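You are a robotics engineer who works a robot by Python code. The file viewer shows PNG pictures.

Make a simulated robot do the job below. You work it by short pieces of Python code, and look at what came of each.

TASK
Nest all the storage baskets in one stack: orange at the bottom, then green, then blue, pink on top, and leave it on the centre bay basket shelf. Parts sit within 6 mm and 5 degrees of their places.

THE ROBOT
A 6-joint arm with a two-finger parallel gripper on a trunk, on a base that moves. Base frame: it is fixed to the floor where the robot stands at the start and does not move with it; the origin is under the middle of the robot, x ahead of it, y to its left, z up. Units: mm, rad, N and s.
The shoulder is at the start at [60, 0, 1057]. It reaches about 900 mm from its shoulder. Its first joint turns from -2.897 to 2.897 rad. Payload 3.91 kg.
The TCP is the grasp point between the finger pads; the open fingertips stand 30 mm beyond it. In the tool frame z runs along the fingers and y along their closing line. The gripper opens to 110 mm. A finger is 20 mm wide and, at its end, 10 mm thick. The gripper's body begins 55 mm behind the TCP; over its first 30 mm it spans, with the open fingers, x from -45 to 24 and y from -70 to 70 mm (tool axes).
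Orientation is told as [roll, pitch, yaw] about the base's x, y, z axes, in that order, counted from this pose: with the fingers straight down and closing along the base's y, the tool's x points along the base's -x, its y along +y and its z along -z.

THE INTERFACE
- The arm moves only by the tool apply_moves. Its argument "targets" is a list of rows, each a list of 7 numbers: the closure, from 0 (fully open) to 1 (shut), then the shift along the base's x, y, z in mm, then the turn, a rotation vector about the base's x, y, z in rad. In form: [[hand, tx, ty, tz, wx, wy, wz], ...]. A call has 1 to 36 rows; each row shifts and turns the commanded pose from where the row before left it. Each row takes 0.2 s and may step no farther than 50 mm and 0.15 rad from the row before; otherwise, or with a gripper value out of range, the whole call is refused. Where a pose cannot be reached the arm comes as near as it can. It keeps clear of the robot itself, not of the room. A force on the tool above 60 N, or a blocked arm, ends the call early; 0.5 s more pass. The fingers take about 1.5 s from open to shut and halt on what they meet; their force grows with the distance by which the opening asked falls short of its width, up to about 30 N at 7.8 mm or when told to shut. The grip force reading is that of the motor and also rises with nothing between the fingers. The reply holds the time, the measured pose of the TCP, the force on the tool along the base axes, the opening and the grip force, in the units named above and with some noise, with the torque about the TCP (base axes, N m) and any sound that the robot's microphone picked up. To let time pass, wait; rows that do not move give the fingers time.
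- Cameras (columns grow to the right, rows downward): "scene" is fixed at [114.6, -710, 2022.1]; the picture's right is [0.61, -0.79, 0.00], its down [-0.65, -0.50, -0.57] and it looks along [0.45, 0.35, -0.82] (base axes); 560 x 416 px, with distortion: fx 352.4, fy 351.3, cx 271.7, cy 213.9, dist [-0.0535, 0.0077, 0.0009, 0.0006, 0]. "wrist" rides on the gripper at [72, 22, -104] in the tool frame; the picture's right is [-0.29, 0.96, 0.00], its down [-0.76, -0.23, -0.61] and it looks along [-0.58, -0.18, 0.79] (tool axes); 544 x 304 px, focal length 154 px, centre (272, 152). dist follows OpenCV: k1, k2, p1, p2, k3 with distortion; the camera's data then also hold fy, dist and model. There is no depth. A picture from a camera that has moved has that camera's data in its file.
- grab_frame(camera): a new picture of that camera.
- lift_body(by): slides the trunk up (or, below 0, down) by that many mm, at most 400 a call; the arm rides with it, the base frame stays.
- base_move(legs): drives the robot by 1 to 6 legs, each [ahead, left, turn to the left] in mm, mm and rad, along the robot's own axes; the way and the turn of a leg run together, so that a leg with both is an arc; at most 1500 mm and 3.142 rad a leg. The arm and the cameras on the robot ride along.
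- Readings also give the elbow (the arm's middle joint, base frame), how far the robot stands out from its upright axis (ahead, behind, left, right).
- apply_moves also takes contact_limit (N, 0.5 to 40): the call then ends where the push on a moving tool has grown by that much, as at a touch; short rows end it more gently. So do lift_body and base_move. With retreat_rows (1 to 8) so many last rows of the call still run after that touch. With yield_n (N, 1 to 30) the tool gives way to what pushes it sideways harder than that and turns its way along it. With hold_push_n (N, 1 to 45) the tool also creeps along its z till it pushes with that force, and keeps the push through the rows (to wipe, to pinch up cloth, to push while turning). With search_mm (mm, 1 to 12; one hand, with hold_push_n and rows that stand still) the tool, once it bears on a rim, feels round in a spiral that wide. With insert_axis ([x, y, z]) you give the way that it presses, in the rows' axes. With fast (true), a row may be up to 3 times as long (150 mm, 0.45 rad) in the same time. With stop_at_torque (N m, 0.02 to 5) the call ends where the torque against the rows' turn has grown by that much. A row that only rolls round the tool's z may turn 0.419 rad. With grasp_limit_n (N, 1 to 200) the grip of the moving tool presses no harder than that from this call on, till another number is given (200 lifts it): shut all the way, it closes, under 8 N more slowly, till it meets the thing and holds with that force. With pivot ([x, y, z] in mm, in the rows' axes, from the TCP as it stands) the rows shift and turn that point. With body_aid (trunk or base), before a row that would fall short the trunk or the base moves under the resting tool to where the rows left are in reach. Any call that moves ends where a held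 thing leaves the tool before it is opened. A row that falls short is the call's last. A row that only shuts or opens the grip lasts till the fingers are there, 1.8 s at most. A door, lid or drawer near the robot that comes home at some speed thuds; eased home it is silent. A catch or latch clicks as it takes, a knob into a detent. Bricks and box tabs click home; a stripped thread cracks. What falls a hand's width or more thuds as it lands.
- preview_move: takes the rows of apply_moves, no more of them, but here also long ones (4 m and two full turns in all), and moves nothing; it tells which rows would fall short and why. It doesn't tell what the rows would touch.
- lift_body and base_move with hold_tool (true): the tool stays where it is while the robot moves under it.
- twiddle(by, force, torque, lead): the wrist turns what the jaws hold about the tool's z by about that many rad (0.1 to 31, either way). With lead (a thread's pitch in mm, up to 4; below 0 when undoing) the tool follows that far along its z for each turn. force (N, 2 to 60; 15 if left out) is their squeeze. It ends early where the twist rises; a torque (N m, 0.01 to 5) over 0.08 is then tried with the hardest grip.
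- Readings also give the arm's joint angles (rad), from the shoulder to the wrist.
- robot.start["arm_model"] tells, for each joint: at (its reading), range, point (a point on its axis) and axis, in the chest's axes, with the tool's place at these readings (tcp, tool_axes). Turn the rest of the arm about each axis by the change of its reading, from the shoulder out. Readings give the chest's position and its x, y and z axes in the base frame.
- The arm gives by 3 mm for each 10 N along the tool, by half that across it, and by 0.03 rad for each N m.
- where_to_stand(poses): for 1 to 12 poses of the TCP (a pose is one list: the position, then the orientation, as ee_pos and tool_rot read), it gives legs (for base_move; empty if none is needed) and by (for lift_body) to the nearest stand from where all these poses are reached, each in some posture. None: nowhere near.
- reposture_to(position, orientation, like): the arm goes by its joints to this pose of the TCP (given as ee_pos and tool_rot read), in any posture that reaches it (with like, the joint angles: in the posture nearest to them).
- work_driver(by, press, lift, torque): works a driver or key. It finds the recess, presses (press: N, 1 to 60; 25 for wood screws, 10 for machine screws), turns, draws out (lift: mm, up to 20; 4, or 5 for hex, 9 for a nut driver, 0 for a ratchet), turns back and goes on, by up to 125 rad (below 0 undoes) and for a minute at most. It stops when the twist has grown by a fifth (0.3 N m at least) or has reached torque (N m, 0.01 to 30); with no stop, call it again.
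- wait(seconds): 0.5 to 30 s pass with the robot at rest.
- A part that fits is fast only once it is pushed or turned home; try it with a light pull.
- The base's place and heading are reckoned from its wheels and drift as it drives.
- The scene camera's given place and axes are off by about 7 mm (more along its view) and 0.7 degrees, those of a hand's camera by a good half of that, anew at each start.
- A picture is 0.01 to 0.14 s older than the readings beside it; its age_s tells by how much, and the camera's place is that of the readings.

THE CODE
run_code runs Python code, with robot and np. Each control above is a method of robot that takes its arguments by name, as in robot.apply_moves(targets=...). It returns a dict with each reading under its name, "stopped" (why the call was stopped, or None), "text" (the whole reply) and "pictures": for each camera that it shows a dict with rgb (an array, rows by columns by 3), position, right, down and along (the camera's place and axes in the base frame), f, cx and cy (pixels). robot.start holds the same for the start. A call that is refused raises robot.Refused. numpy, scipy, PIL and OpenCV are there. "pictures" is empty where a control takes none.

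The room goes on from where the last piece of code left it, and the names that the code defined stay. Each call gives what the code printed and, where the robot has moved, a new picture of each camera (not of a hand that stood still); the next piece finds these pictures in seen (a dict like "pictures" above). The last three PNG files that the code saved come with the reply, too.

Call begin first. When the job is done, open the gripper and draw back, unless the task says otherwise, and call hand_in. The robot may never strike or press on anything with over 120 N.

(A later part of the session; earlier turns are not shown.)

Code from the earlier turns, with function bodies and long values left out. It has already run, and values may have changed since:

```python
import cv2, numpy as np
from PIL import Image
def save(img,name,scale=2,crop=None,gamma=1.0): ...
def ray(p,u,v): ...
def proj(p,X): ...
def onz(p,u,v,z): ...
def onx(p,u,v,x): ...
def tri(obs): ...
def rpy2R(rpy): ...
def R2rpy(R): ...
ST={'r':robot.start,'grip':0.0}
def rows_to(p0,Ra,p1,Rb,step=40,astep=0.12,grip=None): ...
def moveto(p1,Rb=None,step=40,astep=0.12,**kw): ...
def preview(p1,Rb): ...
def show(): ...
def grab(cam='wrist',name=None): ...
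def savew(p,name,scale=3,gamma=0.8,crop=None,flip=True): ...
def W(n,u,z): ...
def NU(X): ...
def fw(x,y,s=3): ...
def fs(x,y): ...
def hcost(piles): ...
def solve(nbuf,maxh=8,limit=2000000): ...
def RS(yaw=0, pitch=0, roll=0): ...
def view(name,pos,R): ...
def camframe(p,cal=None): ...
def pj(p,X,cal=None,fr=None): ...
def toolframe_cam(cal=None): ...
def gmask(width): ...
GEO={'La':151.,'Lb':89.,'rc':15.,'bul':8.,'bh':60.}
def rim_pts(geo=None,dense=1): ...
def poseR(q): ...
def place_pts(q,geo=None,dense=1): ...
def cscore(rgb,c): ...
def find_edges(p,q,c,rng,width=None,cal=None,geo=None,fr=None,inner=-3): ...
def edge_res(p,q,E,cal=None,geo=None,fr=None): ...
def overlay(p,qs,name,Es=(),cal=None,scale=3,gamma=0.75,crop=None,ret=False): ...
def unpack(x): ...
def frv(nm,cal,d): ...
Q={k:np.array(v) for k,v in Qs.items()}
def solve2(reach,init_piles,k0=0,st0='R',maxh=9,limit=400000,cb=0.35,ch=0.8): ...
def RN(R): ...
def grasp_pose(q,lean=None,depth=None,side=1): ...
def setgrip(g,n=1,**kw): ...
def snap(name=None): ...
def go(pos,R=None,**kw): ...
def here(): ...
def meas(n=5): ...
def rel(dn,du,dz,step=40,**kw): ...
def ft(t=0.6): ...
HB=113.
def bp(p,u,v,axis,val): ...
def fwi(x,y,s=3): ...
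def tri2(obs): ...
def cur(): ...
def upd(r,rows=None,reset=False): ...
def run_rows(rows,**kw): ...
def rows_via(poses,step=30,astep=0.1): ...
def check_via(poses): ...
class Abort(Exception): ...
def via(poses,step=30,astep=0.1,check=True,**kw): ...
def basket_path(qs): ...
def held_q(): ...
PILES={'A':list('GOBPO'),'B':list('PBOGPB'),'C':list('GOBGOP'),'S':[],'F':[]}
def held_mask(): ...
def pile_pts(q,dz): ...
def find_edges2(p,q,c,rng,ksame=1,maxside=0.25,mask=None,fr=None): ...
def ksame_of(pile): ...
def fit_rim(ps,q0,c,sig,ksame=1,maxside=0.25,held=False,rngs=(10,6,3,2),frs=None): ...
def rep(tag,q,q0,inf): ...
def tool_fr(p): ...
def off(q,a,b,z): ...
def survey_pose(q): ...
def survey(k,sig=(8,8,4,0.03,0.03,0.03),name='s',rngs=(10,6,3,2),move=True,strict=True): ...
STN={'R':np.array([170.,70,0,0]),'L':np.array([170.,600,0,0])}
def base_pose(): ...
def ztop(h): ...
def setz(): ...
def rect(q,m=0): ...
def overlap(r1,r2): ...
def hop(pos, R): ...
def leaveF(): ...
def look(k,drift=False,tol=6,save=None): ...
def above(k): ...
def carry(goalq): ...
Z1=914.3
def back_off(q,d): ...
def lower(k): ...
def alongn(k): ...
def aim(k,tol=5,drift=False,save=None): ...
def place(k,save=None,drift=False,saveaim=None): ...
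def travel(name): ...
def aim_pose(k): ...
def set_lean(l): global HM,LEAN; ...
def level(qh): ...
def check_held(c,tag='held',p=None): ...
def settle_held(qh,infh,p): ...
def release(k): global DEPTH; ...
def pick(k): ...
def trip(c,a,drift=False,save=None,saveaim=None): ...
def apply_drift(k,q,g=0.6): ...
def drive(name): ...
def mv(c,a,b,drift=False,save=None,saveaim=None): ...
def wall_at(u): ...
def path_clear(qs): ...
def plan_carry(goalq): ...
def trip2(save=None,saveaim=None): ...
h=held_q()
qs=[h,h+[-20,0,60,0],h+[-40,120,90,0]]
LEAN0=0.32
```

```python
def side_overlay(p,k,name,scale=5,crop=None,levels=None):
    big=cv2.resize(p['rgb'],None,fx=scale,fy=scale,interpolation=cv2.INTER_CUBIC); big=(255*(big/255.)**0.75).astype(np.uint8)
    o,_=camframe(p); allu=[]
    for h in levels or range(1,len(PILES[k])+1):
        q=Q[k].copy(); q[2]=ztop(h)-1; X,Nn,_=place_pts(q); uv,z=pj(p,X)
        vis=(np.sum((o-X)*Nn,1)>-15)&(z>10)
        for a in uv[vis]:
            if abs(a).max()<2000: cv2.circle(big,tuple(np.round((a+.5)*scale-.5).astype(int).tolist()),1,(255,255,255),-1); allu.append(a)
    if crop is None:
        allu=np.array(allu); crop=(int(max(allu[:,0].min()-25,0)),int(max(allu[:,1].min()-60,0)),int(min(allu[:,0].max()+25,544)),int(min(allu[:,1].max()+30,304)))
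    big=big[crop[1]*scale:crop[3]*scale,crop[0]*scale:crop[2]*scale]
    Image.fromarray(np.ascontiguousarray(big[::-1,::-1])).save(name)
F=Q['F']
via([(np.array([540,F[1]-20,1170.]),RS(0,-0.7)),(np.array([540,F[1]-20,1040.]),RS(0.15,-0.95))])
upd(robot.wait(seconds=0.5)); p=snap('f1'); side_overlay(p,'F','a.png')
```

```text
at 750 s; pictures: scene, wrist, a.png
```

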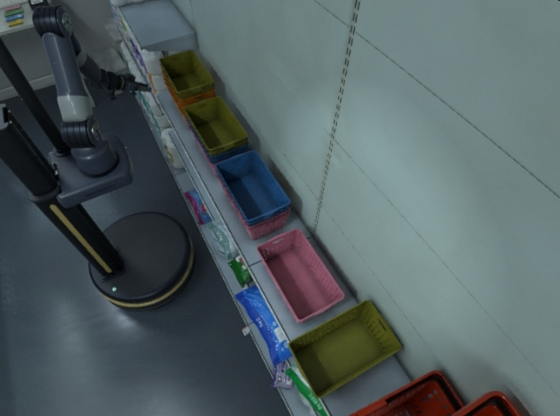

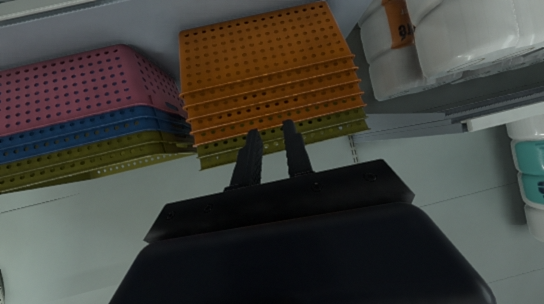

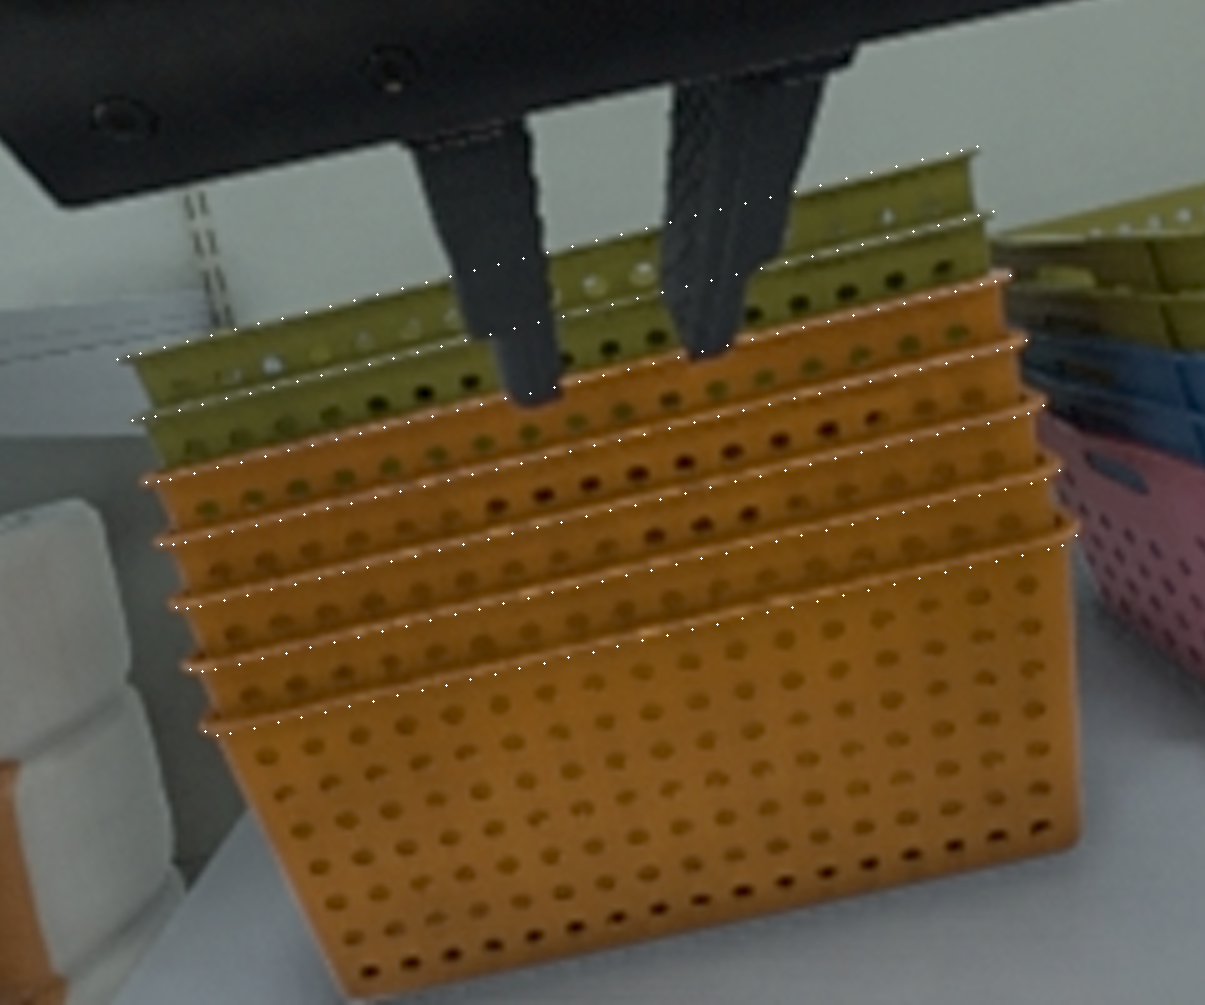

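```python
PITCH=21.65; Z1=915.5; setz()
via([(np.array([540,F[1]-60,1170.]),RS(0,-0.5))])
mv('G','S','F')
mv('G','S','F',save='a.png')
```

```text
survey S PBBGG: n 736.6 u 569.1 z 1001.2 yaw 88.2 tilt 0.1,-0.2 | d 0.8,-0.5,-0.9,-0.1 | pts 72/72 med 0.09 sd [0.4 0.2 1.8]
pick G from S: F [-0.1 -1.4 -1.1] T [ 0.1  -0.02  0.  ]
held: a -0.7 tilt 0.4,0.3 pts 31/31 width 4.9 lean 0.320
held: a -0.6 tilt 0.5,0.2 pts 31/31 width 5.0 lean 0.320
aim F: n 753.6 u 929.5 z 1045.4 yaw 86.8 tilt -0.0,-0.0 | d 0.4,1.1,-0.0,-0.1 | pts 38/38 med 0.36 sd [0.5 0.5 0.3]
lowered on F: dz 1.1 F [ 0.3 -0.2 -0.9] T [ 0.12 -0.01  0.05]
survey F OOOOOGGG: n 753.3 u 927.9 z 1065.9 yaw 86.8 tilt 0.1,-0.3 | d -0.1,-0.9,-1.1,-0.1 | pts 75/74 med 0.15 sd [0.8 0.2 1.5]
{'A': 'PPBB', 'B': 'P', 'C': 'G', 'S': 'PBBG', 'F': 'OOOOOGGG'}
survey S PBBG: n 736.6 u 568.9 z 980.6 yaw 88.1 tilt -0.0,-0.1 | d 0.4,-0.4,0.2,-0.2 | pts 69/69 med 0.07 sd [0.4 0.2 2. ]
pick G from S: F [ 0.3 -0.6 -1.1] T [0.07 0.   0.02]
held: a -0.6 tilt 0.4,0.0 pts 31/31 width 4.8 lean 0.320
held: a -0.6 tilt 0.6,-0.1 pts 31/31 width 4.9 lean 0.320
aim F: n 754.7 u 929.0 z 1067.1 yaw 86.6 tilt -0.0,-0.0 | d 1.6,0.8,0.0,-0.2 | pts 42/42 med 0.26 sd [0.4 0.5 0.3]
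lowered on F: dz 1.4 F [-0.5 -0.3 -1.2] T [ 0.11  0.01 -0.03]
survey F OOOOOGGGG: n 754.3 u 929.8 z 1089.2 yaw 87.0 tilt 0.0,-0.3 | d 0.6,1.2,0.5,0.3 | pts 78/78 med 0.19 sd [1.1 0.2 1.3]
{'A': 'PPBB', 'B': 'P', 'C': 'G', 'S': 'PBB', 'F': 'OOOOOGGGG'}
at 815 s; pictures: scene, wrist, a.png
```

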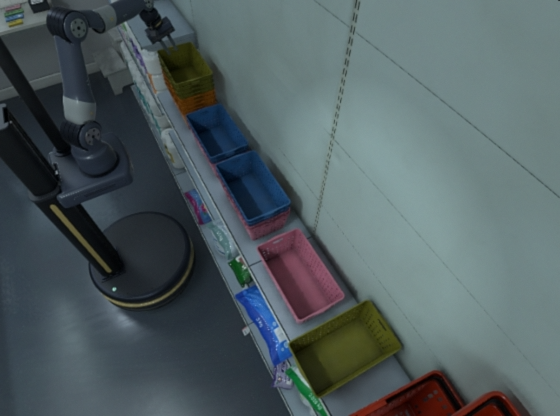

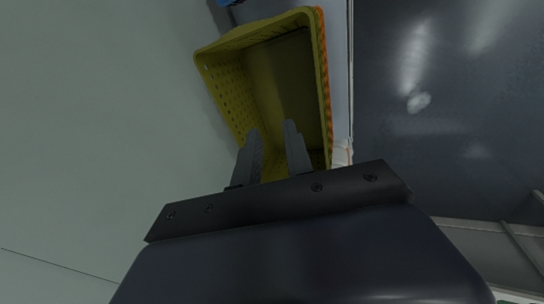

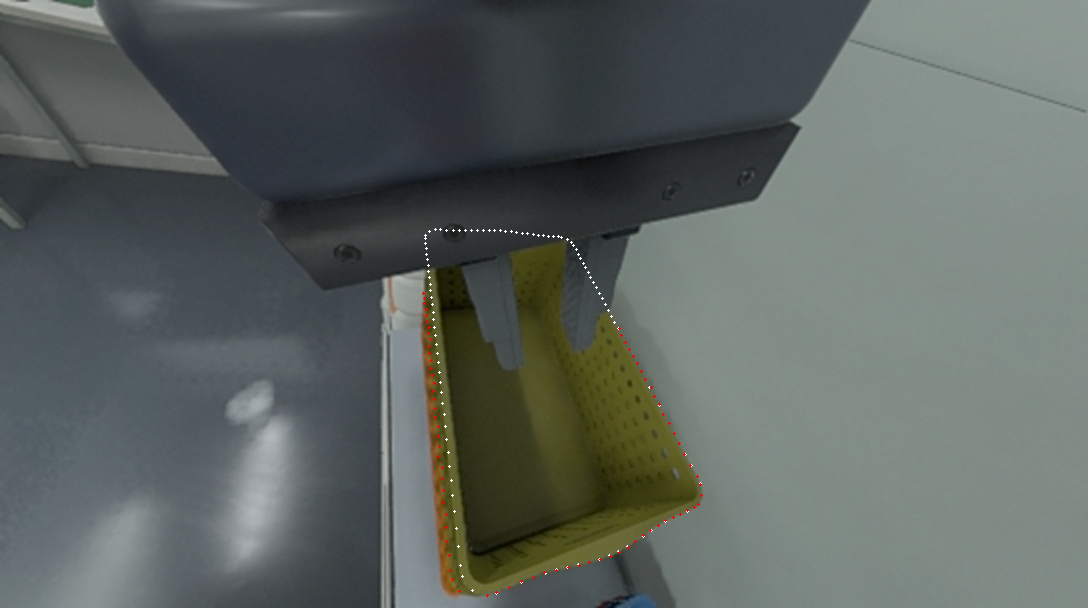

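```python
def trip2(save=None,saveaim=None):
    z=max([Q[k][2] for k in 'ABCS' if PILES[k]]+[Z1+30])+HB+30
    b=base_pose(); g=np.array([wall_at(b[1])-175,b[1]-110,z,np.pi/2+b[3]])
    carry(g); settle_held(*check_held(ST['held']))
    path_clear([held_q(),off(held_q(),580,0,0)])
    drive('L')
    place('F',drift=True,save=save,saveaim=saveaim)
    print({k:''.join(v) for k,v in PILES.items()})
travel('R')
look('B',drift=True); look('C',drift=True,save='a.png')
print('gap',(poseR(Q['C']).T@(Q['B'][:3]-Q['C'][:3]))[1]-GEO['Lb']-GEO['La']-GEO['bul'])
GOPEN=0.83; setgrip(GOPEN)
via([back_off(Q['C'],22)],step=15)
upd(robot.wait(seconds=0.5)); p=snap('t2'); overlay(p,[Q['C'],Q['B']],'b.png',scale=5,crop=(180,0,420,200))
```

```text
base [154.845  72.089   0.     -0.036] target [153.407  76.666   0.     -0.038]
survey B P: n 697.3 u -190.8 z 916.6 yaw 87.8 tilt -0.0,0.0 | d 1.6,0.1,1.1,-0.0 | pts 69/69 med 0.08 sd [0.4 0.2 0.9]
survey C G: n 687.1 u -475.6 z 917.2 yaw -2.6 tilt -0.1,0.0 | d 0.6,-1.6,1.7,-0.2 | pts 67/68 med 0.09 sd [0.2 0.4 0.9]
gap 31.92376771878687
at 833 s; pictures: scene, wrist, a.png, b.png
```

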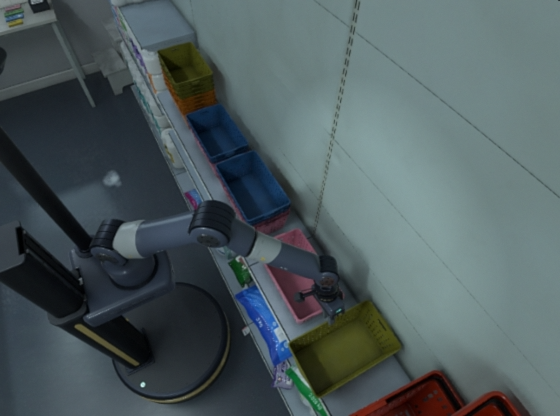

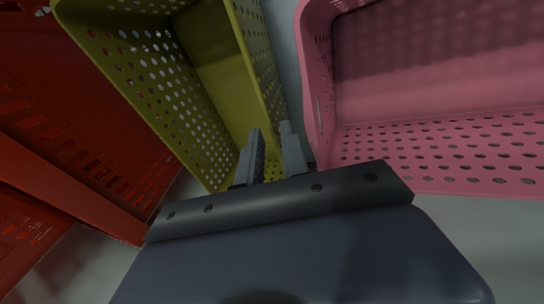

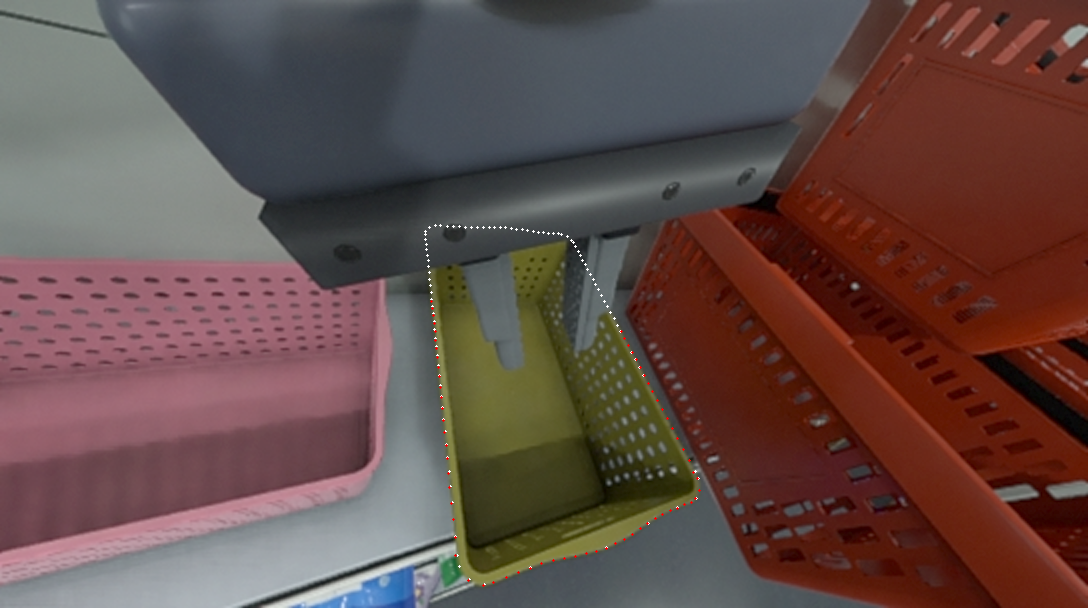

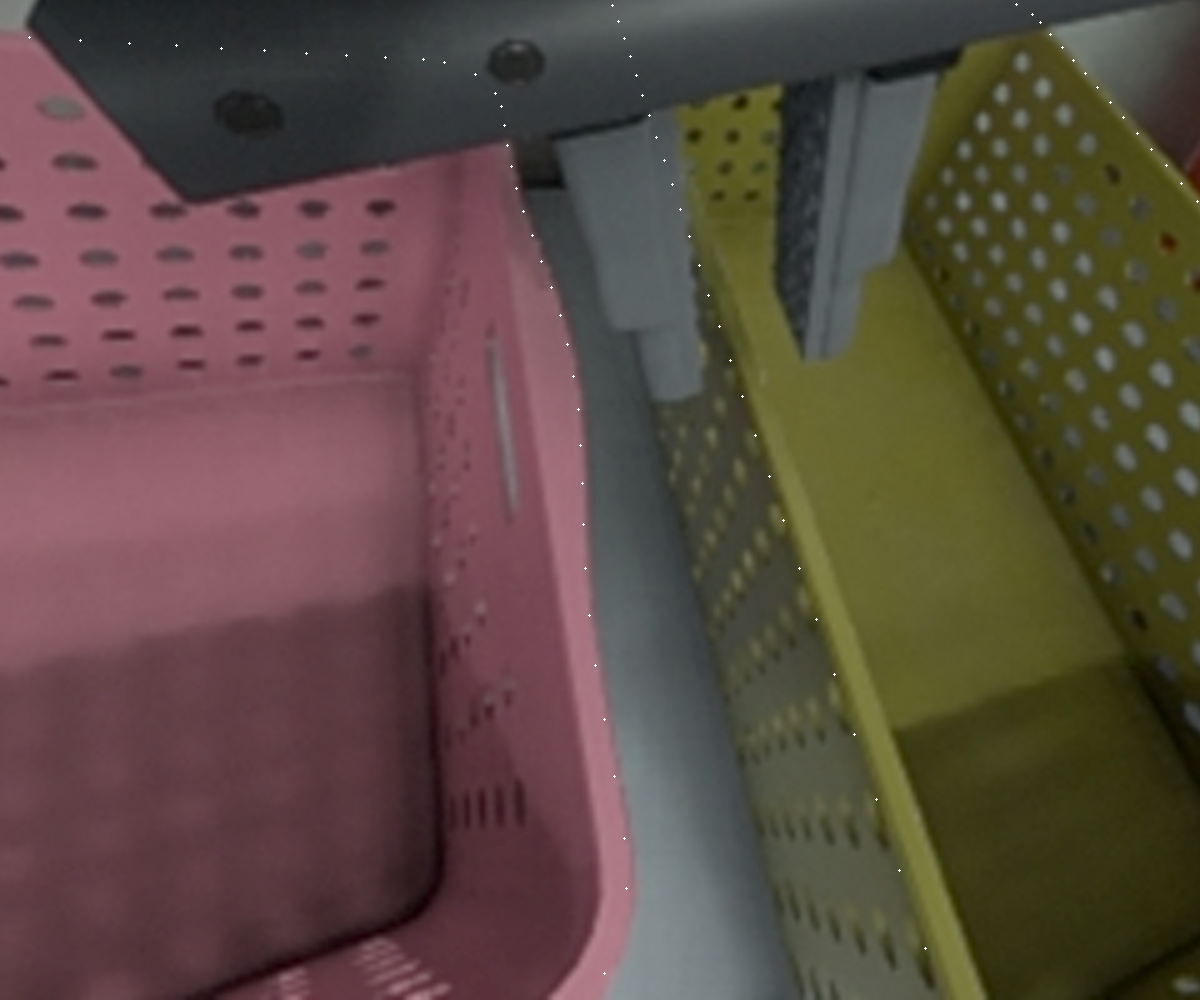

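```python
pick('C'); GOPEN=0.78
trip2(save='a.png')
```

```text
pick G from C: F [ 1.   0.2 -1.6] T [ 0.12 -0.01  0.  ]
held: a 0.7 tilt -0.0,-0.2 pts 30/30 width 5.1 lean 0.320
held: a 0.8 tilt 0.6,0.0 pts 30/31 width 5.2 lean 0.320
base [175.012 614.648   0.     -0.032] target [178.731 615.066   0.     -0.041]
held: a 0.6 tilt 0.5,-0.1 pts 30/30 width 5.2 lean 0.320
aim F: n 756.0 u 926.3 z 1088.7 yaw 86.9 tilt 0.0,-0.0 | d -3.9,-1.3,-0.0,0.1 | pts 43/43 med 0.27 sd [0.4 0.5 0.3]
lowered on F: dz 0.9 F [-0.1 -0.9 -0.4] T [ 0.02 -0.02 -0.16]
survey F OOOOOGGGGG: n 756.9 u 927.2 z 1110.9 yaw 86.8 tilt 0.1,-0.3 | d 0.9,0.9,0.5,-0.1 | pts 79/79 med 0.24 sd [1.7 0.3 1.2]
{'A': 'PPBB', 'B': 'P', 'C': '', 'S': 'PBB', 'F': 'OOOOOGGGGG'}
at 868 s; pictures: scene, wrist, a.png
```

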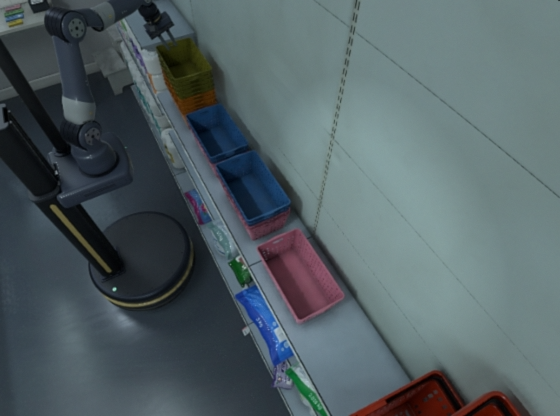

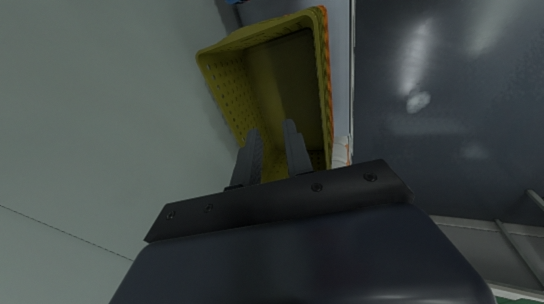

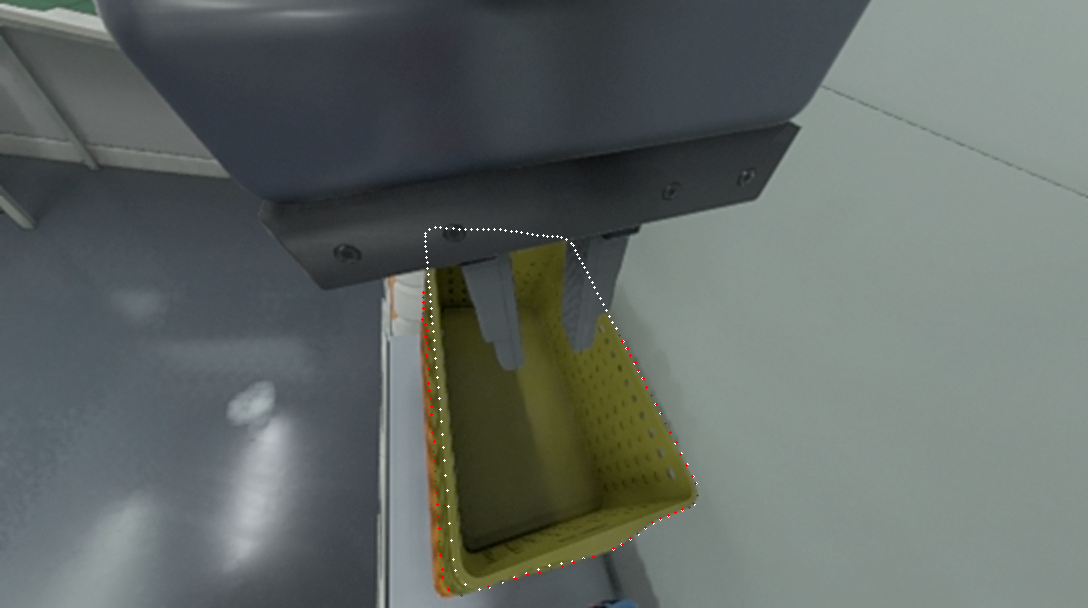

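```python
F=Q['F']; leaveF()
via([(np.array([F[0]-30,F[1]-330,1130.]),RS(F[3],-0.9))])
upd(robot.wait(seconds=0.5)); p=snap('f2'); side_overlay(p,'F','a.png',scale=6); show()
via([(np.array([560,F[1]-300,1170.]),RS(0.8,-0.8)),(np.array([540,F[1]-20,1100.]),RS(0.15,-0.95))])
upd(robot.wait(seconds=0.5)); p=snap('f3'); side_overlay(p,'F','b.png')
```

```text
{'time': 873.6, 'ee_pos': [912.3, 230.5, 1130.0], 'tool_rot': [0.005, -0.899, 1.071], 'force': [0.0, 0.4, -0.4], 'torque': [-0.02, 0.02, -0.03], 'width': 23.9, 'gripper_force': 0.1, 'joint angles': [0.321, 0.74, 0.0, 1.271, 0.845, 1.517, -2.094], 'robot x, y, heading': [420.9, 480.8, -0.474], 'trunk travel left (down, up)': [-580.0, 10.0]}
at 879 s; pictures: scene, wrist, a.png, b.png
```

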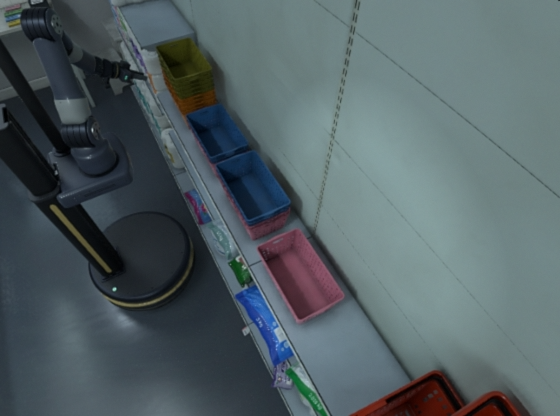

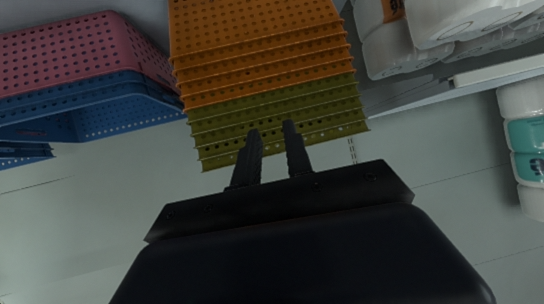

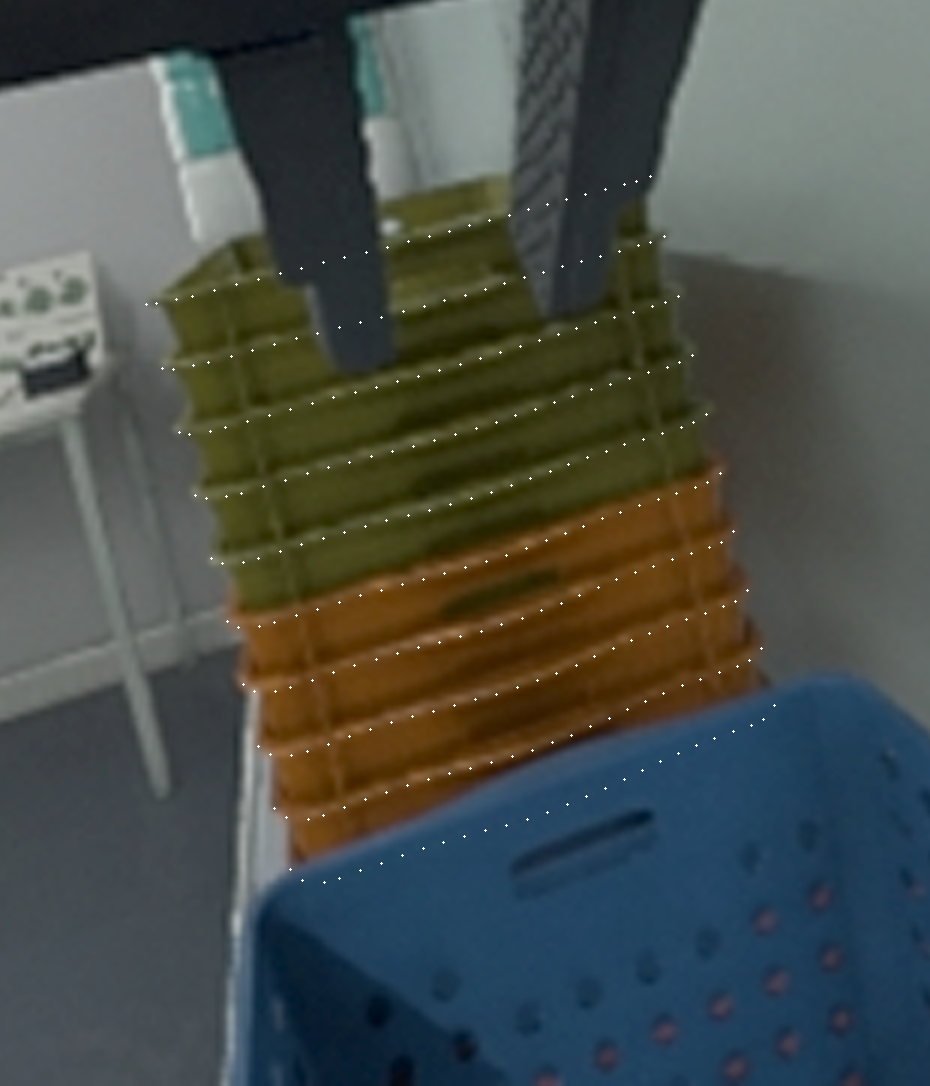

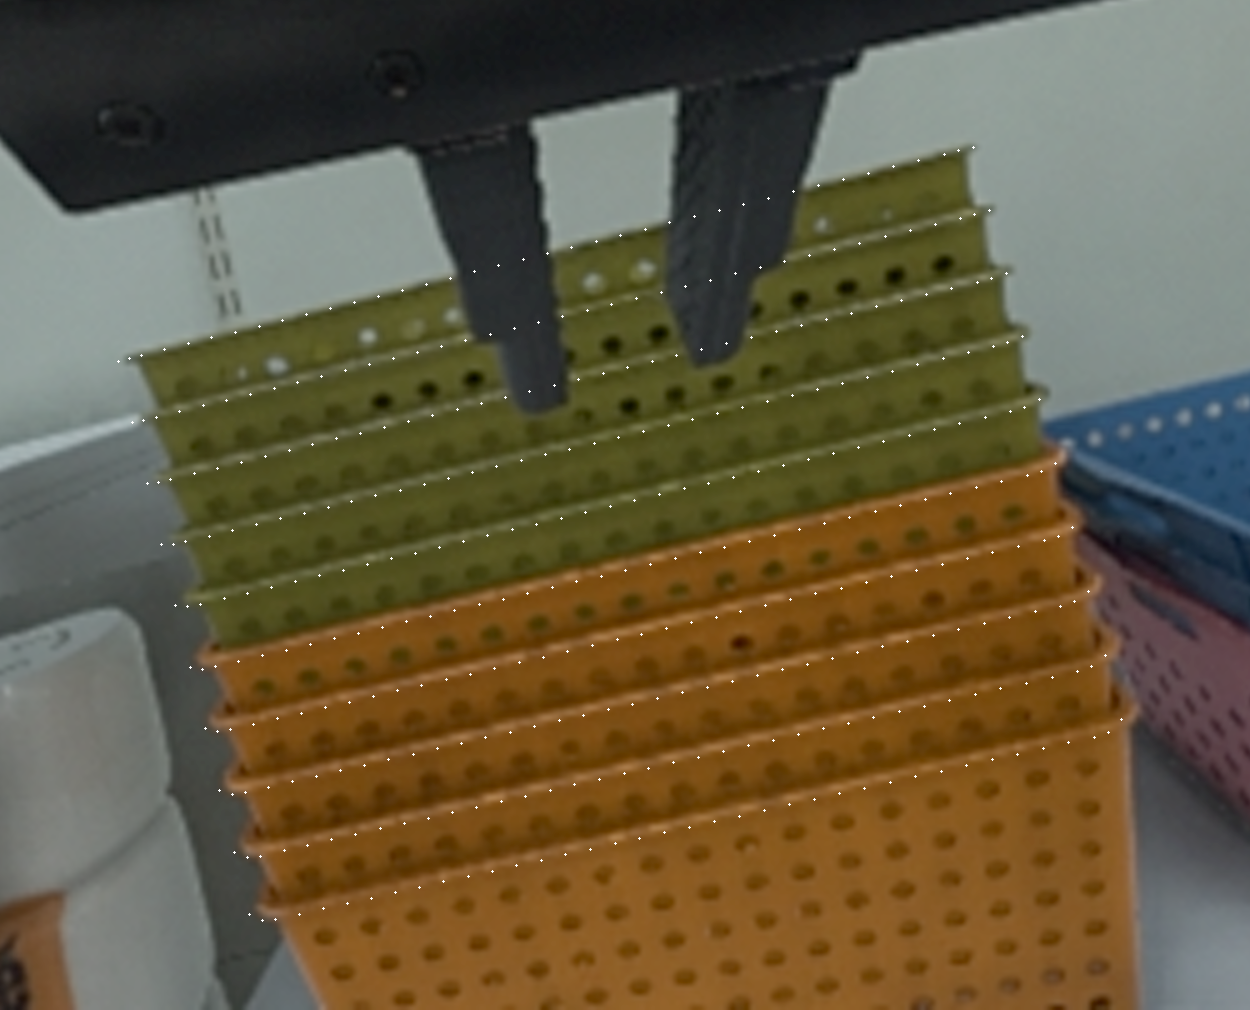

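```python
BIAS=np.array([-1.0,0.3])
def lower(k):
    seat=Q[k]+[0,0,PITCH,0]; back=-8 if alongn(k) else 0
    if k=='F': seat=off(seat,BIAS[0],BIAS[1],0)
    if PILES[k]: poses=[grasp_pose(seat+[back,0,100,0]),grasp_pose(seat+[back/4,0,30,0]),grasp_pose(seat+[0,0,8,0])]
    else: poses=[grasp_pose(seat+[0,0,8,0])]
    via(poses,step=10,contact_limit=2.5)
    r=run_rows(rows_via([grasp_pose(seat+[0,0,1.0,0])],step=1.5),contact_limit=2.5)
    f,t=ft(0.5); dz=(held_q()-seat)[2]
    print(f'lowered on {k}: dz {dz:.1f} F {np.round(f,1)} T {np.round(poseR(seat).T@t,2)}')
    if dz>4.5 or np.abs(f).max()>6: raise Abort('not seated')
    release(k)
via([(np.array([540,F[1]-250,1200.]),RS(0.6,-0.4))])
look('S',drift=True)
mv('B','S','F')
mv('B','S','F',save='a.png')
```

```text
Traceback (most recent call last):
  File "code50", line 14, in <module>
    via([(np.array([540,F[1]-250,1200.]),RS(0.6,-0.4))])
    ~~~^^^^^^^^^^^^^^^^^^^^^^^^^^^^^^^^^^^^^^^^^^^^^^^^^
  File "code22", line 61, in via
    if 'every row is in reach' not in t: raise Abort(t)
                                         ^^^^^^^^^^^^^^
Abort: would fall short: row 3, 4, 5 (row 3: joint 4 at its end (1 is at the shoulder); short by 10.0 mm and 0.035 rad; another posture of the arm reaches the last pose; with body_aid the robot looks for a place from which the rows are in reach)
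at 879 s; pictures: scene, wrist
```

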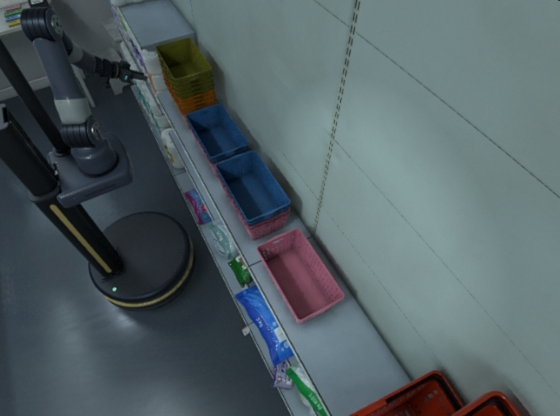

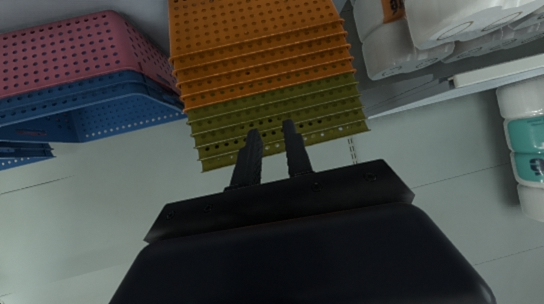

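```python
show()
opts={'a':[(np.array([540,F[1]-20,1200.]),RS(0.15,-0.4))],
'b':[(np.array([560,F[1]-300,1170.]),RS(0.8,-0.8))],
'c':[(np.array([540,F[1]-20,1200.]),RS(0.6,-0.9)),(np.array([560,F[1]-250,1200.]),RS(0.9,-0.4))],
'd':[(np.array([540,F[1]-20,1200.]),RS(0.0,-0.4)),(np.array([580,F[1]-300,1200.]),RS(0.8,-0.1))]}
for k,o in opts.items(): print(k,check_via(o))
```

```text
{'time': 878.9, 'ee_pos': [875.6, 589.9, 1100.6], 'tool_rot': [0.002, -0.952, -0.295], 'force': [0.6, 0.1, -0.3], 'torque': [0.02, -0.01, 0.0], 'width': 23.9, 'gripper_force': 0.0, 'joint angles': [-1.115, 0.358, 0.0, 2.059, 1.599, -0.71, -0.944], 'robot x, y, heading': [420.9, 480.8, -0.474], 'trunk travel left (down, up)': [-580.0, 10.0]}
a every row is in reach
b every row is in reach
c would fall short: row 4, 5, 6, 7 (row 4: joint 4 at its end (1 is at the shoulder); short by 27.0 mm and 0.07 rad; another posture of the arm reaches the last pose; with body_aid the robot looks for a place from which the rows are in reach)
d would fall short: row 5, 6, 7, 8 (row 5: joint 4 at its end (1 is at the shoulder); short by 58.0 mm and 0.192 rad; another posture of the arm reaches the last pose; with body_aid the robot looks for a place from which the rows are in reach)
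at 879 s; pictures: scene, wrist
```

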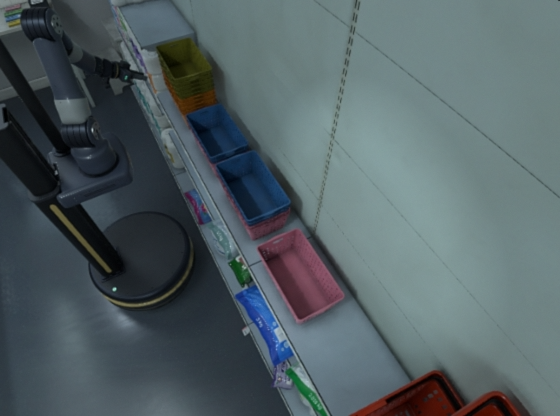

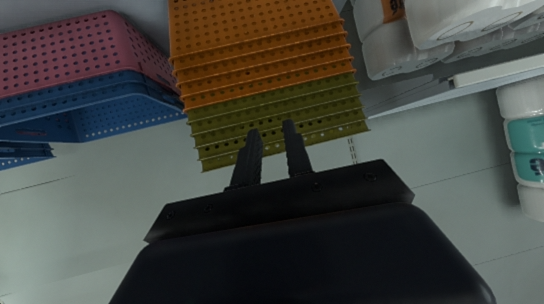

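```python
via(opts['b'],step=20,astep=0.05); show()
o=[(np.array([F[0]-30,F[1]-330,1150.]),RS(F[3],-0.9))]; print(check_via(o))
```

```text
{'time': 883.0, 'ee_pos': [773.5, 328.5, 1170.5], 'tool_rot': [-0.001, -0.797, 0.357], 'force': [0.5, 0.0, -0.2], 'torque': [0.02, -0.02, 0.0], 'width': 23.9, 'gripper_force': 0.1, 'joint angles': [0.367, -0.016, 0.0, 2.096, 0.944, 0.965, -1.728], 'robot x, y, heading': [420.9, 480.8, -0.474], 'trunk travel left (down, up)': [-580.0, 10.0]}
every row is in reach
at 883 s; pictures: scene, wrist
```

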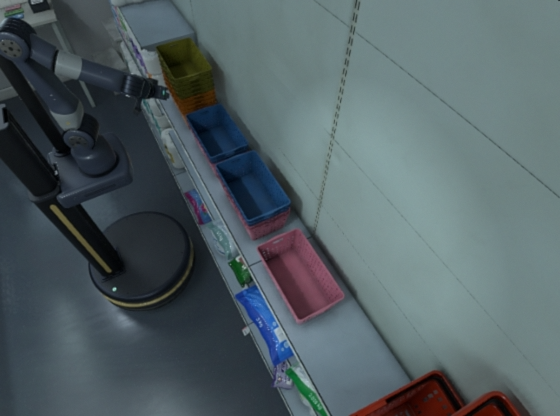

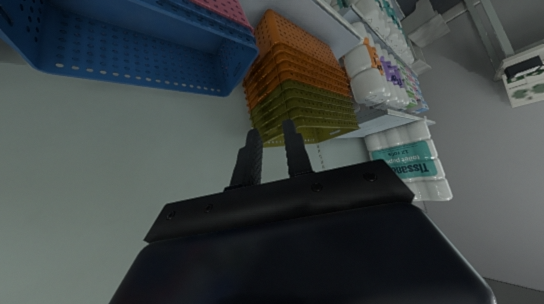

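```python
via([(np.array([640,F[1]-380,1170.]),RS(1.4,0,-0.3))]); show()
look('S',drift=True)
mv('B','S','F')
mv('B','S','F',save='a.png')
```

```text
{'time': 886.1, 'ee_pos': [812.0, 220.3, 1170.3], 'tool_rot': [-0.297, 0.003, 0.957], 'force': [0.7, 0.8, 0.3], 'torque': [-0.02, -0.02, 0.02], 'width': 23.9, 'gripper_force': 0.0, 'joint angles': [0.138, 0.201, 0.0, 1.696, -0.003, 0.946, -1.569], 'robot x, y, heading': [420.9, 480.8, -0.474], 'trunk travel left (down, up)': [-580.0, 10.0]}
survey S PBB: n 736.0 u 563.7 z 957.9 yaw 87.5 tilt 0.0,-0.0 | d -1.8,-2.1,-0.9,-0.5 | pts 71/71 med 0.10 sd [0.4 0.2 0.9]
survey S PBB: n 736.1 u 563.8 z 957.8 yaw 87.5 tilt 0.1,-0.0 | d 0.1,-0.0,-1.0,0.0 | pts 71/71 med 0.07 sd [0.4 0.2 1.7]
pick B from S: F [-0.1  0.2 -1.4] T [ 0.13 -0.05  0.02]
held: a 0.7 tilt -0.0,-0.0 pts 30/30 width 5.0 lean 0.320
held: a 0.7 tilt -0.0,-0.1 pts 30/30 width 5.0 lean 0.320
aim F: n 756.3 u 925.9 z 1110.3 yaw 86.7 tilt 0.0,0.0 | d -0.4,-1.0,-0.0,-0.1 | pts 47/47 med 0.16 sd [0.4 0.5 0.3]
lowered on F: dz 1.1 F [ 0.   0.7 -0.4] T [0.12 0.03 0.01]
survey F OOOOOGGGGGB: n 756.7 u 926.9 z 1131.3 yaw 86.8 tilt 0.1,-0.2 | d 0.2,0.4,-0.7,-0.0 | pts 68/68 med 0.08 sd [0.4 0.3 2.1]
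{'A': 'PPBB', 'B': 'P', 'C': '', 'S': 'PB', 'F': 'OOOOOGGGGGB'}
survey S PB: n 737.6 u 563.6 z 937.3 yaw 87.4 tilt 0.0,-0.0 | d 1.7,-0.2,0.2,-0.1 | pts 68/69 med 0.12 sd [0.5 0.2 2.1]
pick B from S: F [ 0.6  0.2 -2.2] T [ 0.14 -0.01 -0.02]
held: a -0.9 tilt -0.0,-0.0 pts 30/30 width 5.1 lean 0.320
held: a -1.0 tilt 0.1,-0.2 pts 30/30 width 5.1 lean 0.320
aim F: n 755.9 u 928.7 z 1132.0 yaw 86.6 tilt -0.0,-0.0 | d -0.7,1.8,-0.0,-0.2 | pts 35/35 med 0.14 sd [0.4 0.5 0.3]
lowered on F: dz 0.5 F [ 1.7 -1.2 -1.2] T [0.13 0.   0.  ]
survey F OOOOOGGGGGBB: n 756.5 u 928.5 z 1153.9 yaw 86.9 tilt 0.1,-0.3 | d 0.2,0.9,0.2,0.2 | pts 71/72 med 0.12 sd [0.4 0.2 1.8]
{'A': 'PPBB', 'B': 'P', 'C': '', 'S': 'P', 'F': 'OOOOOGGGGGBB'}
at 945 s; pictures: scene, wrist, a.png
```

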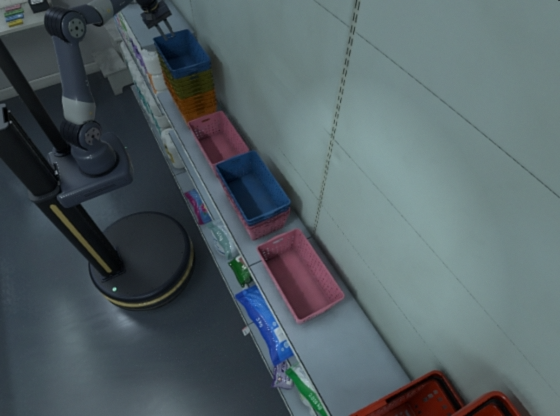

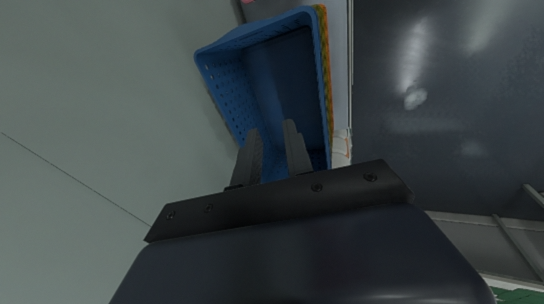

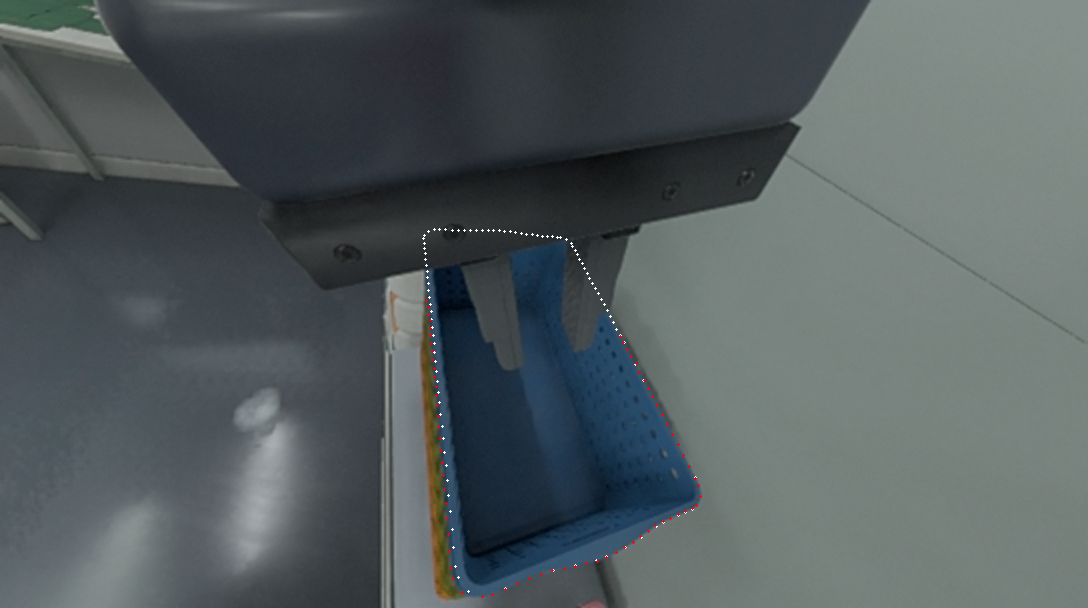

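```python
look('A',drift=True)
mv('B','A','F')
mv('B','A','F',save='a.png')
```

```text
survey A PPBB: n 716.0 u 195.8 z 979.4 yaw 87.4 tilt 0.0,-0.0 | d -0.1,2.0,-1.0,0.2 | pts 71/71 med 0.10 sd [0.4 0.2 0.9]
survey A PPBB: n 716.1 u 195.8 z 979.3 yaw 87.4 tilt 0.1,0.0 | d 0.2,-0.0,-1.2,-0.0 | pts 71/71 med 0.08 sd [0.4 0.2 1.8]
pick B from A: F [-0.8  0.1 -1.3] T [ 0.12 -0.01  0.02]
held: a -0.9 tilt 0.3,0.3 pts 31/31 width 5.0 lean 0.320
held: a -1.0 tilt 0.5,0.2 pts 31/31 width 5.1 lean 0.320
aim F: n 755.6 u 927.1 z 1153.6 yaw 86.8 tilt 0.0,-0.0 | d -0.9,-1.1,-0.0,-0.0 | pts 39/39 med 0.13 sd [0.4 0.4 0.3]
lowered on F: dz 0.7 F [-0.4  0.2 -1.3] T [ 0.13  0.   -0.01]
survey F OOOOOGGGGGBBB: n 755.7 u 927.6 z 1174.3 yaw 87.0 tilt 0.1,-0.2 | d -0.4,-0.2,-1.0,0.1 | pts 74/74 med 0.10 sd [0.8 0.2 1.5]
{'A': 'PPB', 'B': 'P', 'C': '', 'S': 'P', 'F': 'OOOOOGGGGGBBB'}
survey A PPB: n 715.5 u 195.2 z 958.5 yaw 87.2 tilt 0.0,-0.2 | d -0.4,-0.7,-0.3,-0.2 | pts 68/69 med 0.07 sd [0.4 0.3 2.1]
pick B from A: F [-0.1 -0.  -1.5] T [ 0.12  0.02 -0.04]
held: a -0.6 tilt 1.0,0.1 pts 31/31 width 4.9 lean 0.320
levelled: a -0.6 tilt 0.1,0.1 pts 31/31 width 4.9 lean 0.338
held: a -0.6 tilt 0.2,0.0 pts 31/31 width 5.0 lean 0.338
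aim F: n 755.6 u 929.1 z 1175.3 yaw 86.9 tilt -0.0,-0.0 | d -0.1,1.4,-0.0,-0.0 | pts 41/42 med 0.21 sd [0.4 0.4 0.3]
lowered on F: dz 0.6 F [ 0.7 -0.9 -0.3] T [ 0.09  0.02 -0.03]
survey F OOOOOGGGGGBBBB: n 756.6 u 927.5 z 1195.3 yaw 87.0 tilt -0.0,-0.4 | d 1.0,-0.8,-1.6,0.1 | pts 77/77 med 0.12 sd [1.1 0.2 1.3]
{'A': 'PP', 'B': 'P', 'C': '', 'S': 'P', 'F': 'OOOOOGGGGGBBBB'}
at 1015 s; pictures: scene, wrist, a.png
```

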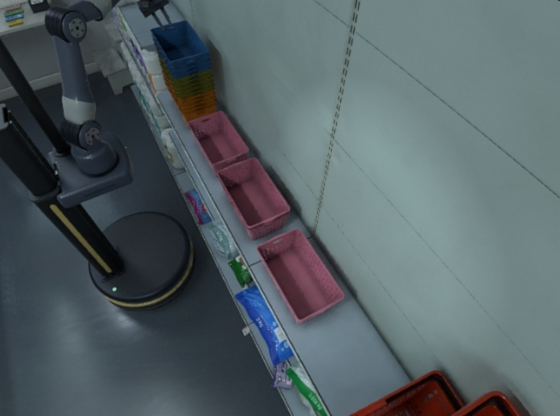

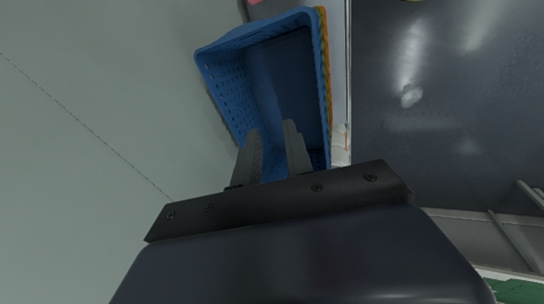

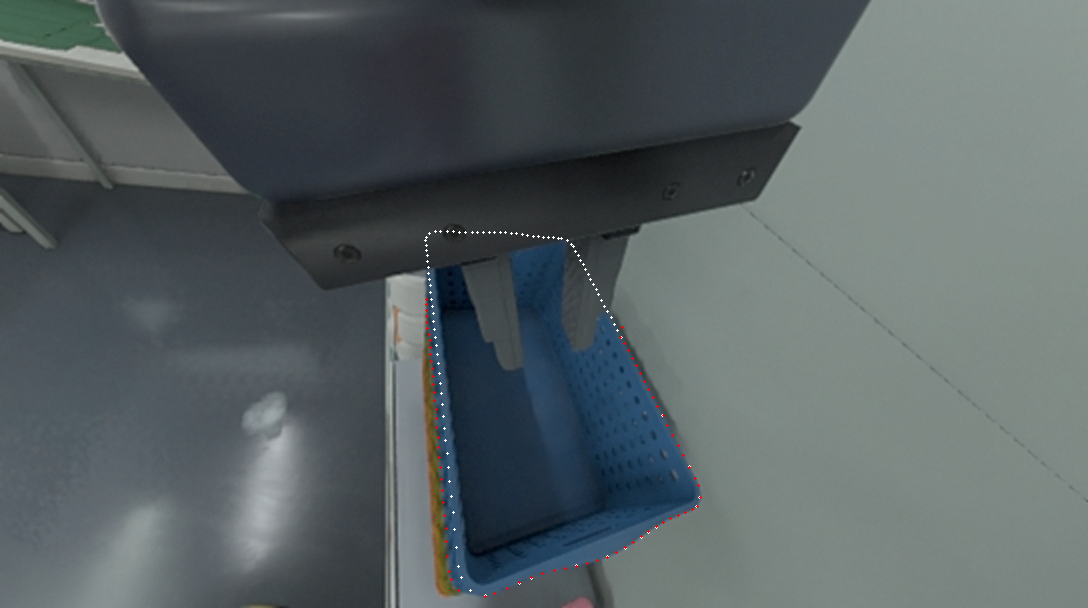

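```python
travel('R')
look('B',drift=True); pick('B')
trip2(save='a.png')
```

```text
base [150.869  78.394   0.     -0.051] target [149.458  77.809   0.     -0.045]
survey B P: n 692.5 u -197.3 z 916.6 yaw 87.3 tilt -0.0,0.0 | d 2.7,-3.8,1.1,-0.1 | pts 68/68 med 0.07 sd [0.4 0.2 0.9]
pick P from B: F [ 0.5  0.7 -1.1] T [0.09 0.02 0.02]
held: a -0.7 tilt -0.2,0.2 pts 30/30 width 4.8 lean 0.320
held: a -0.6 tilt -0.1,0.1 pts 30/30 width 4.8 lean 0.320
base [177.287 616.387   0.     -0.058] target [177.425 613.289   0.     -0.047]
held: a -1.3 tilt 0.0,0.0 pts 31/31 width 4.8 lean 0.320
aim F: n 764.2 u 923.5 z 1196.9 yaw 86.4 tilt -0.0,-0.0 | d 3.6,-0.4,-0.0,-0.4 | pts 45/45 med 0.17 sd [0.4 0.5 0.3]
lowered on F: dz 1.2 F [-1.1 -0.3  0.6] T [ 0.   -0.02  0.01]
survey F OOOOOGGGGGBBBBP: n 763.0 u 922.4 z 1217.9 yaw 86.4 tilt 0.1,-0.2 | d -1.2,-1.1,-0.7,-0.1 | pts 69/69 med 0.09 sd [0.4 0.3 2.1]
{'A': 'PP', 'B': '', 'C': '', 'S': 'P', 'F': 'OOOOOGGGGGBBBBP'}
at 1059 s; pictures: scene, wrist, a.png
```

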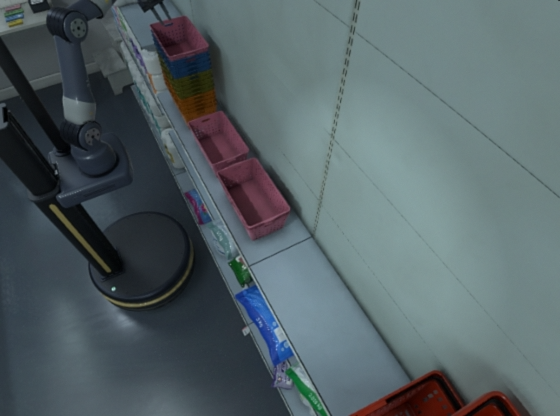

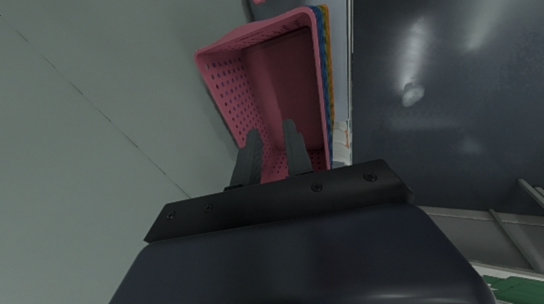

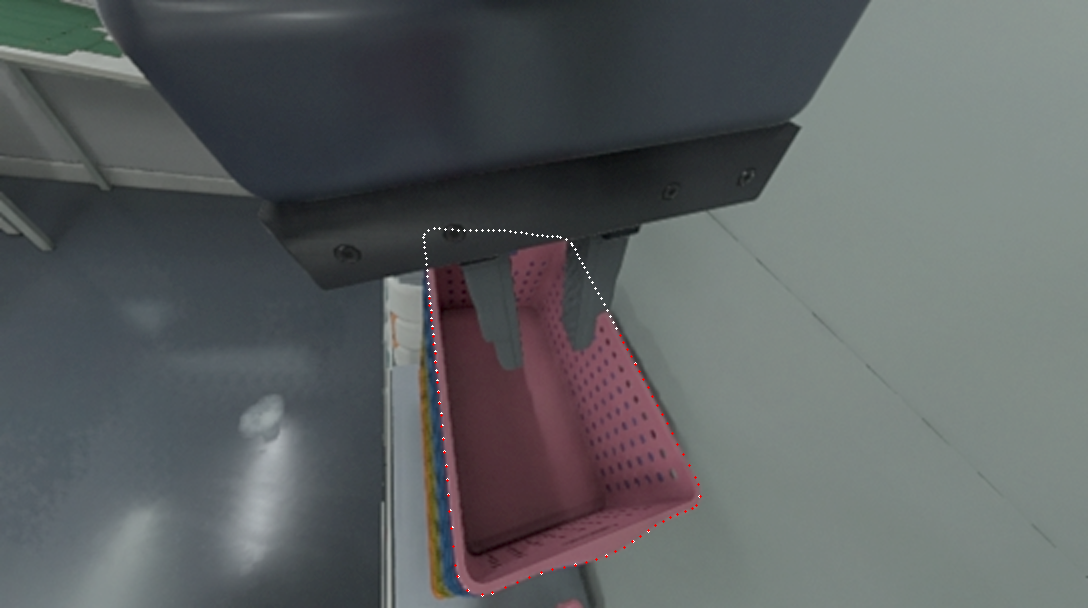

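```python
q17=Q['F'].copy(); q17[2]=ztop(17)
print(check_via([grasp_pose(off(q17,-85,-33,HB+22)),grasp_pose(off(q17,0,0,HB+22)),grasp_pose(off(q17,0,0,PITCH)),survey_pose(off(q17,0,0,PITCH))]))
BIAS=np.array([-0.5,0.3])
look('S',drift=True)
mv('P','S','F',save='a.png')
```

```text
every row is in reach
survey S P: n 740.7 u 557.9 z 916.3 yaw 87.1 tilt -0.0,0.0 | d -2.2,-1.5,0.8,-0.0 | pts 69/69 med 0.09 sd [0.3 0.2 0.9]
survey S P: n 740.7 u 557.9 z 916.2 yaw 87.1 tilt -0.2,-0.0 | d -0.1,0.0,0.7,0.0 | pts 69/69 med 0.09 sd [0.4 0.3 2. ]
pick P from S: F [-1.   0.4 -1. ] T [ 0.12 -0.01 -0.01]
held: a -0.6 tilt -0.2,-0.1 pts 30/30 width 4.9 lean 0.320
held: a -0.8 tilt -0.0,-0.0 pts 30/30 width 4.9 lean 0.320
aim F: n 763.8 u 922.4 z 1218.6 yaw 86.3 tilt -0.0,-0.0 | d 0.6,-0.4,-0.0,-0.2 | pts 35/35 med 0.12 sd [0.4 0.5 0.3]
lowered on F: dz 0.7 F [ 0.3 -0.1 -1.2] T [ 0.08  0.01 -0.02]
survey F OOOOOGGGGGBBBBPP: n 762.1 u 922.5 z 1240.0 yaw 86.3 tilt 0.1,-0.3 | d -1.4,-0.1,-0.2,-0.0 | pts 73/72 med 0.10 sd [0.4 0.2 1.8]
{'A': 'PP', 'B': '', 'C': '', 'S': '', 'F': 'OOOOOGGGGGBBBBPP'}
at 1091 s; pictures: scene, wrist, a.png
```

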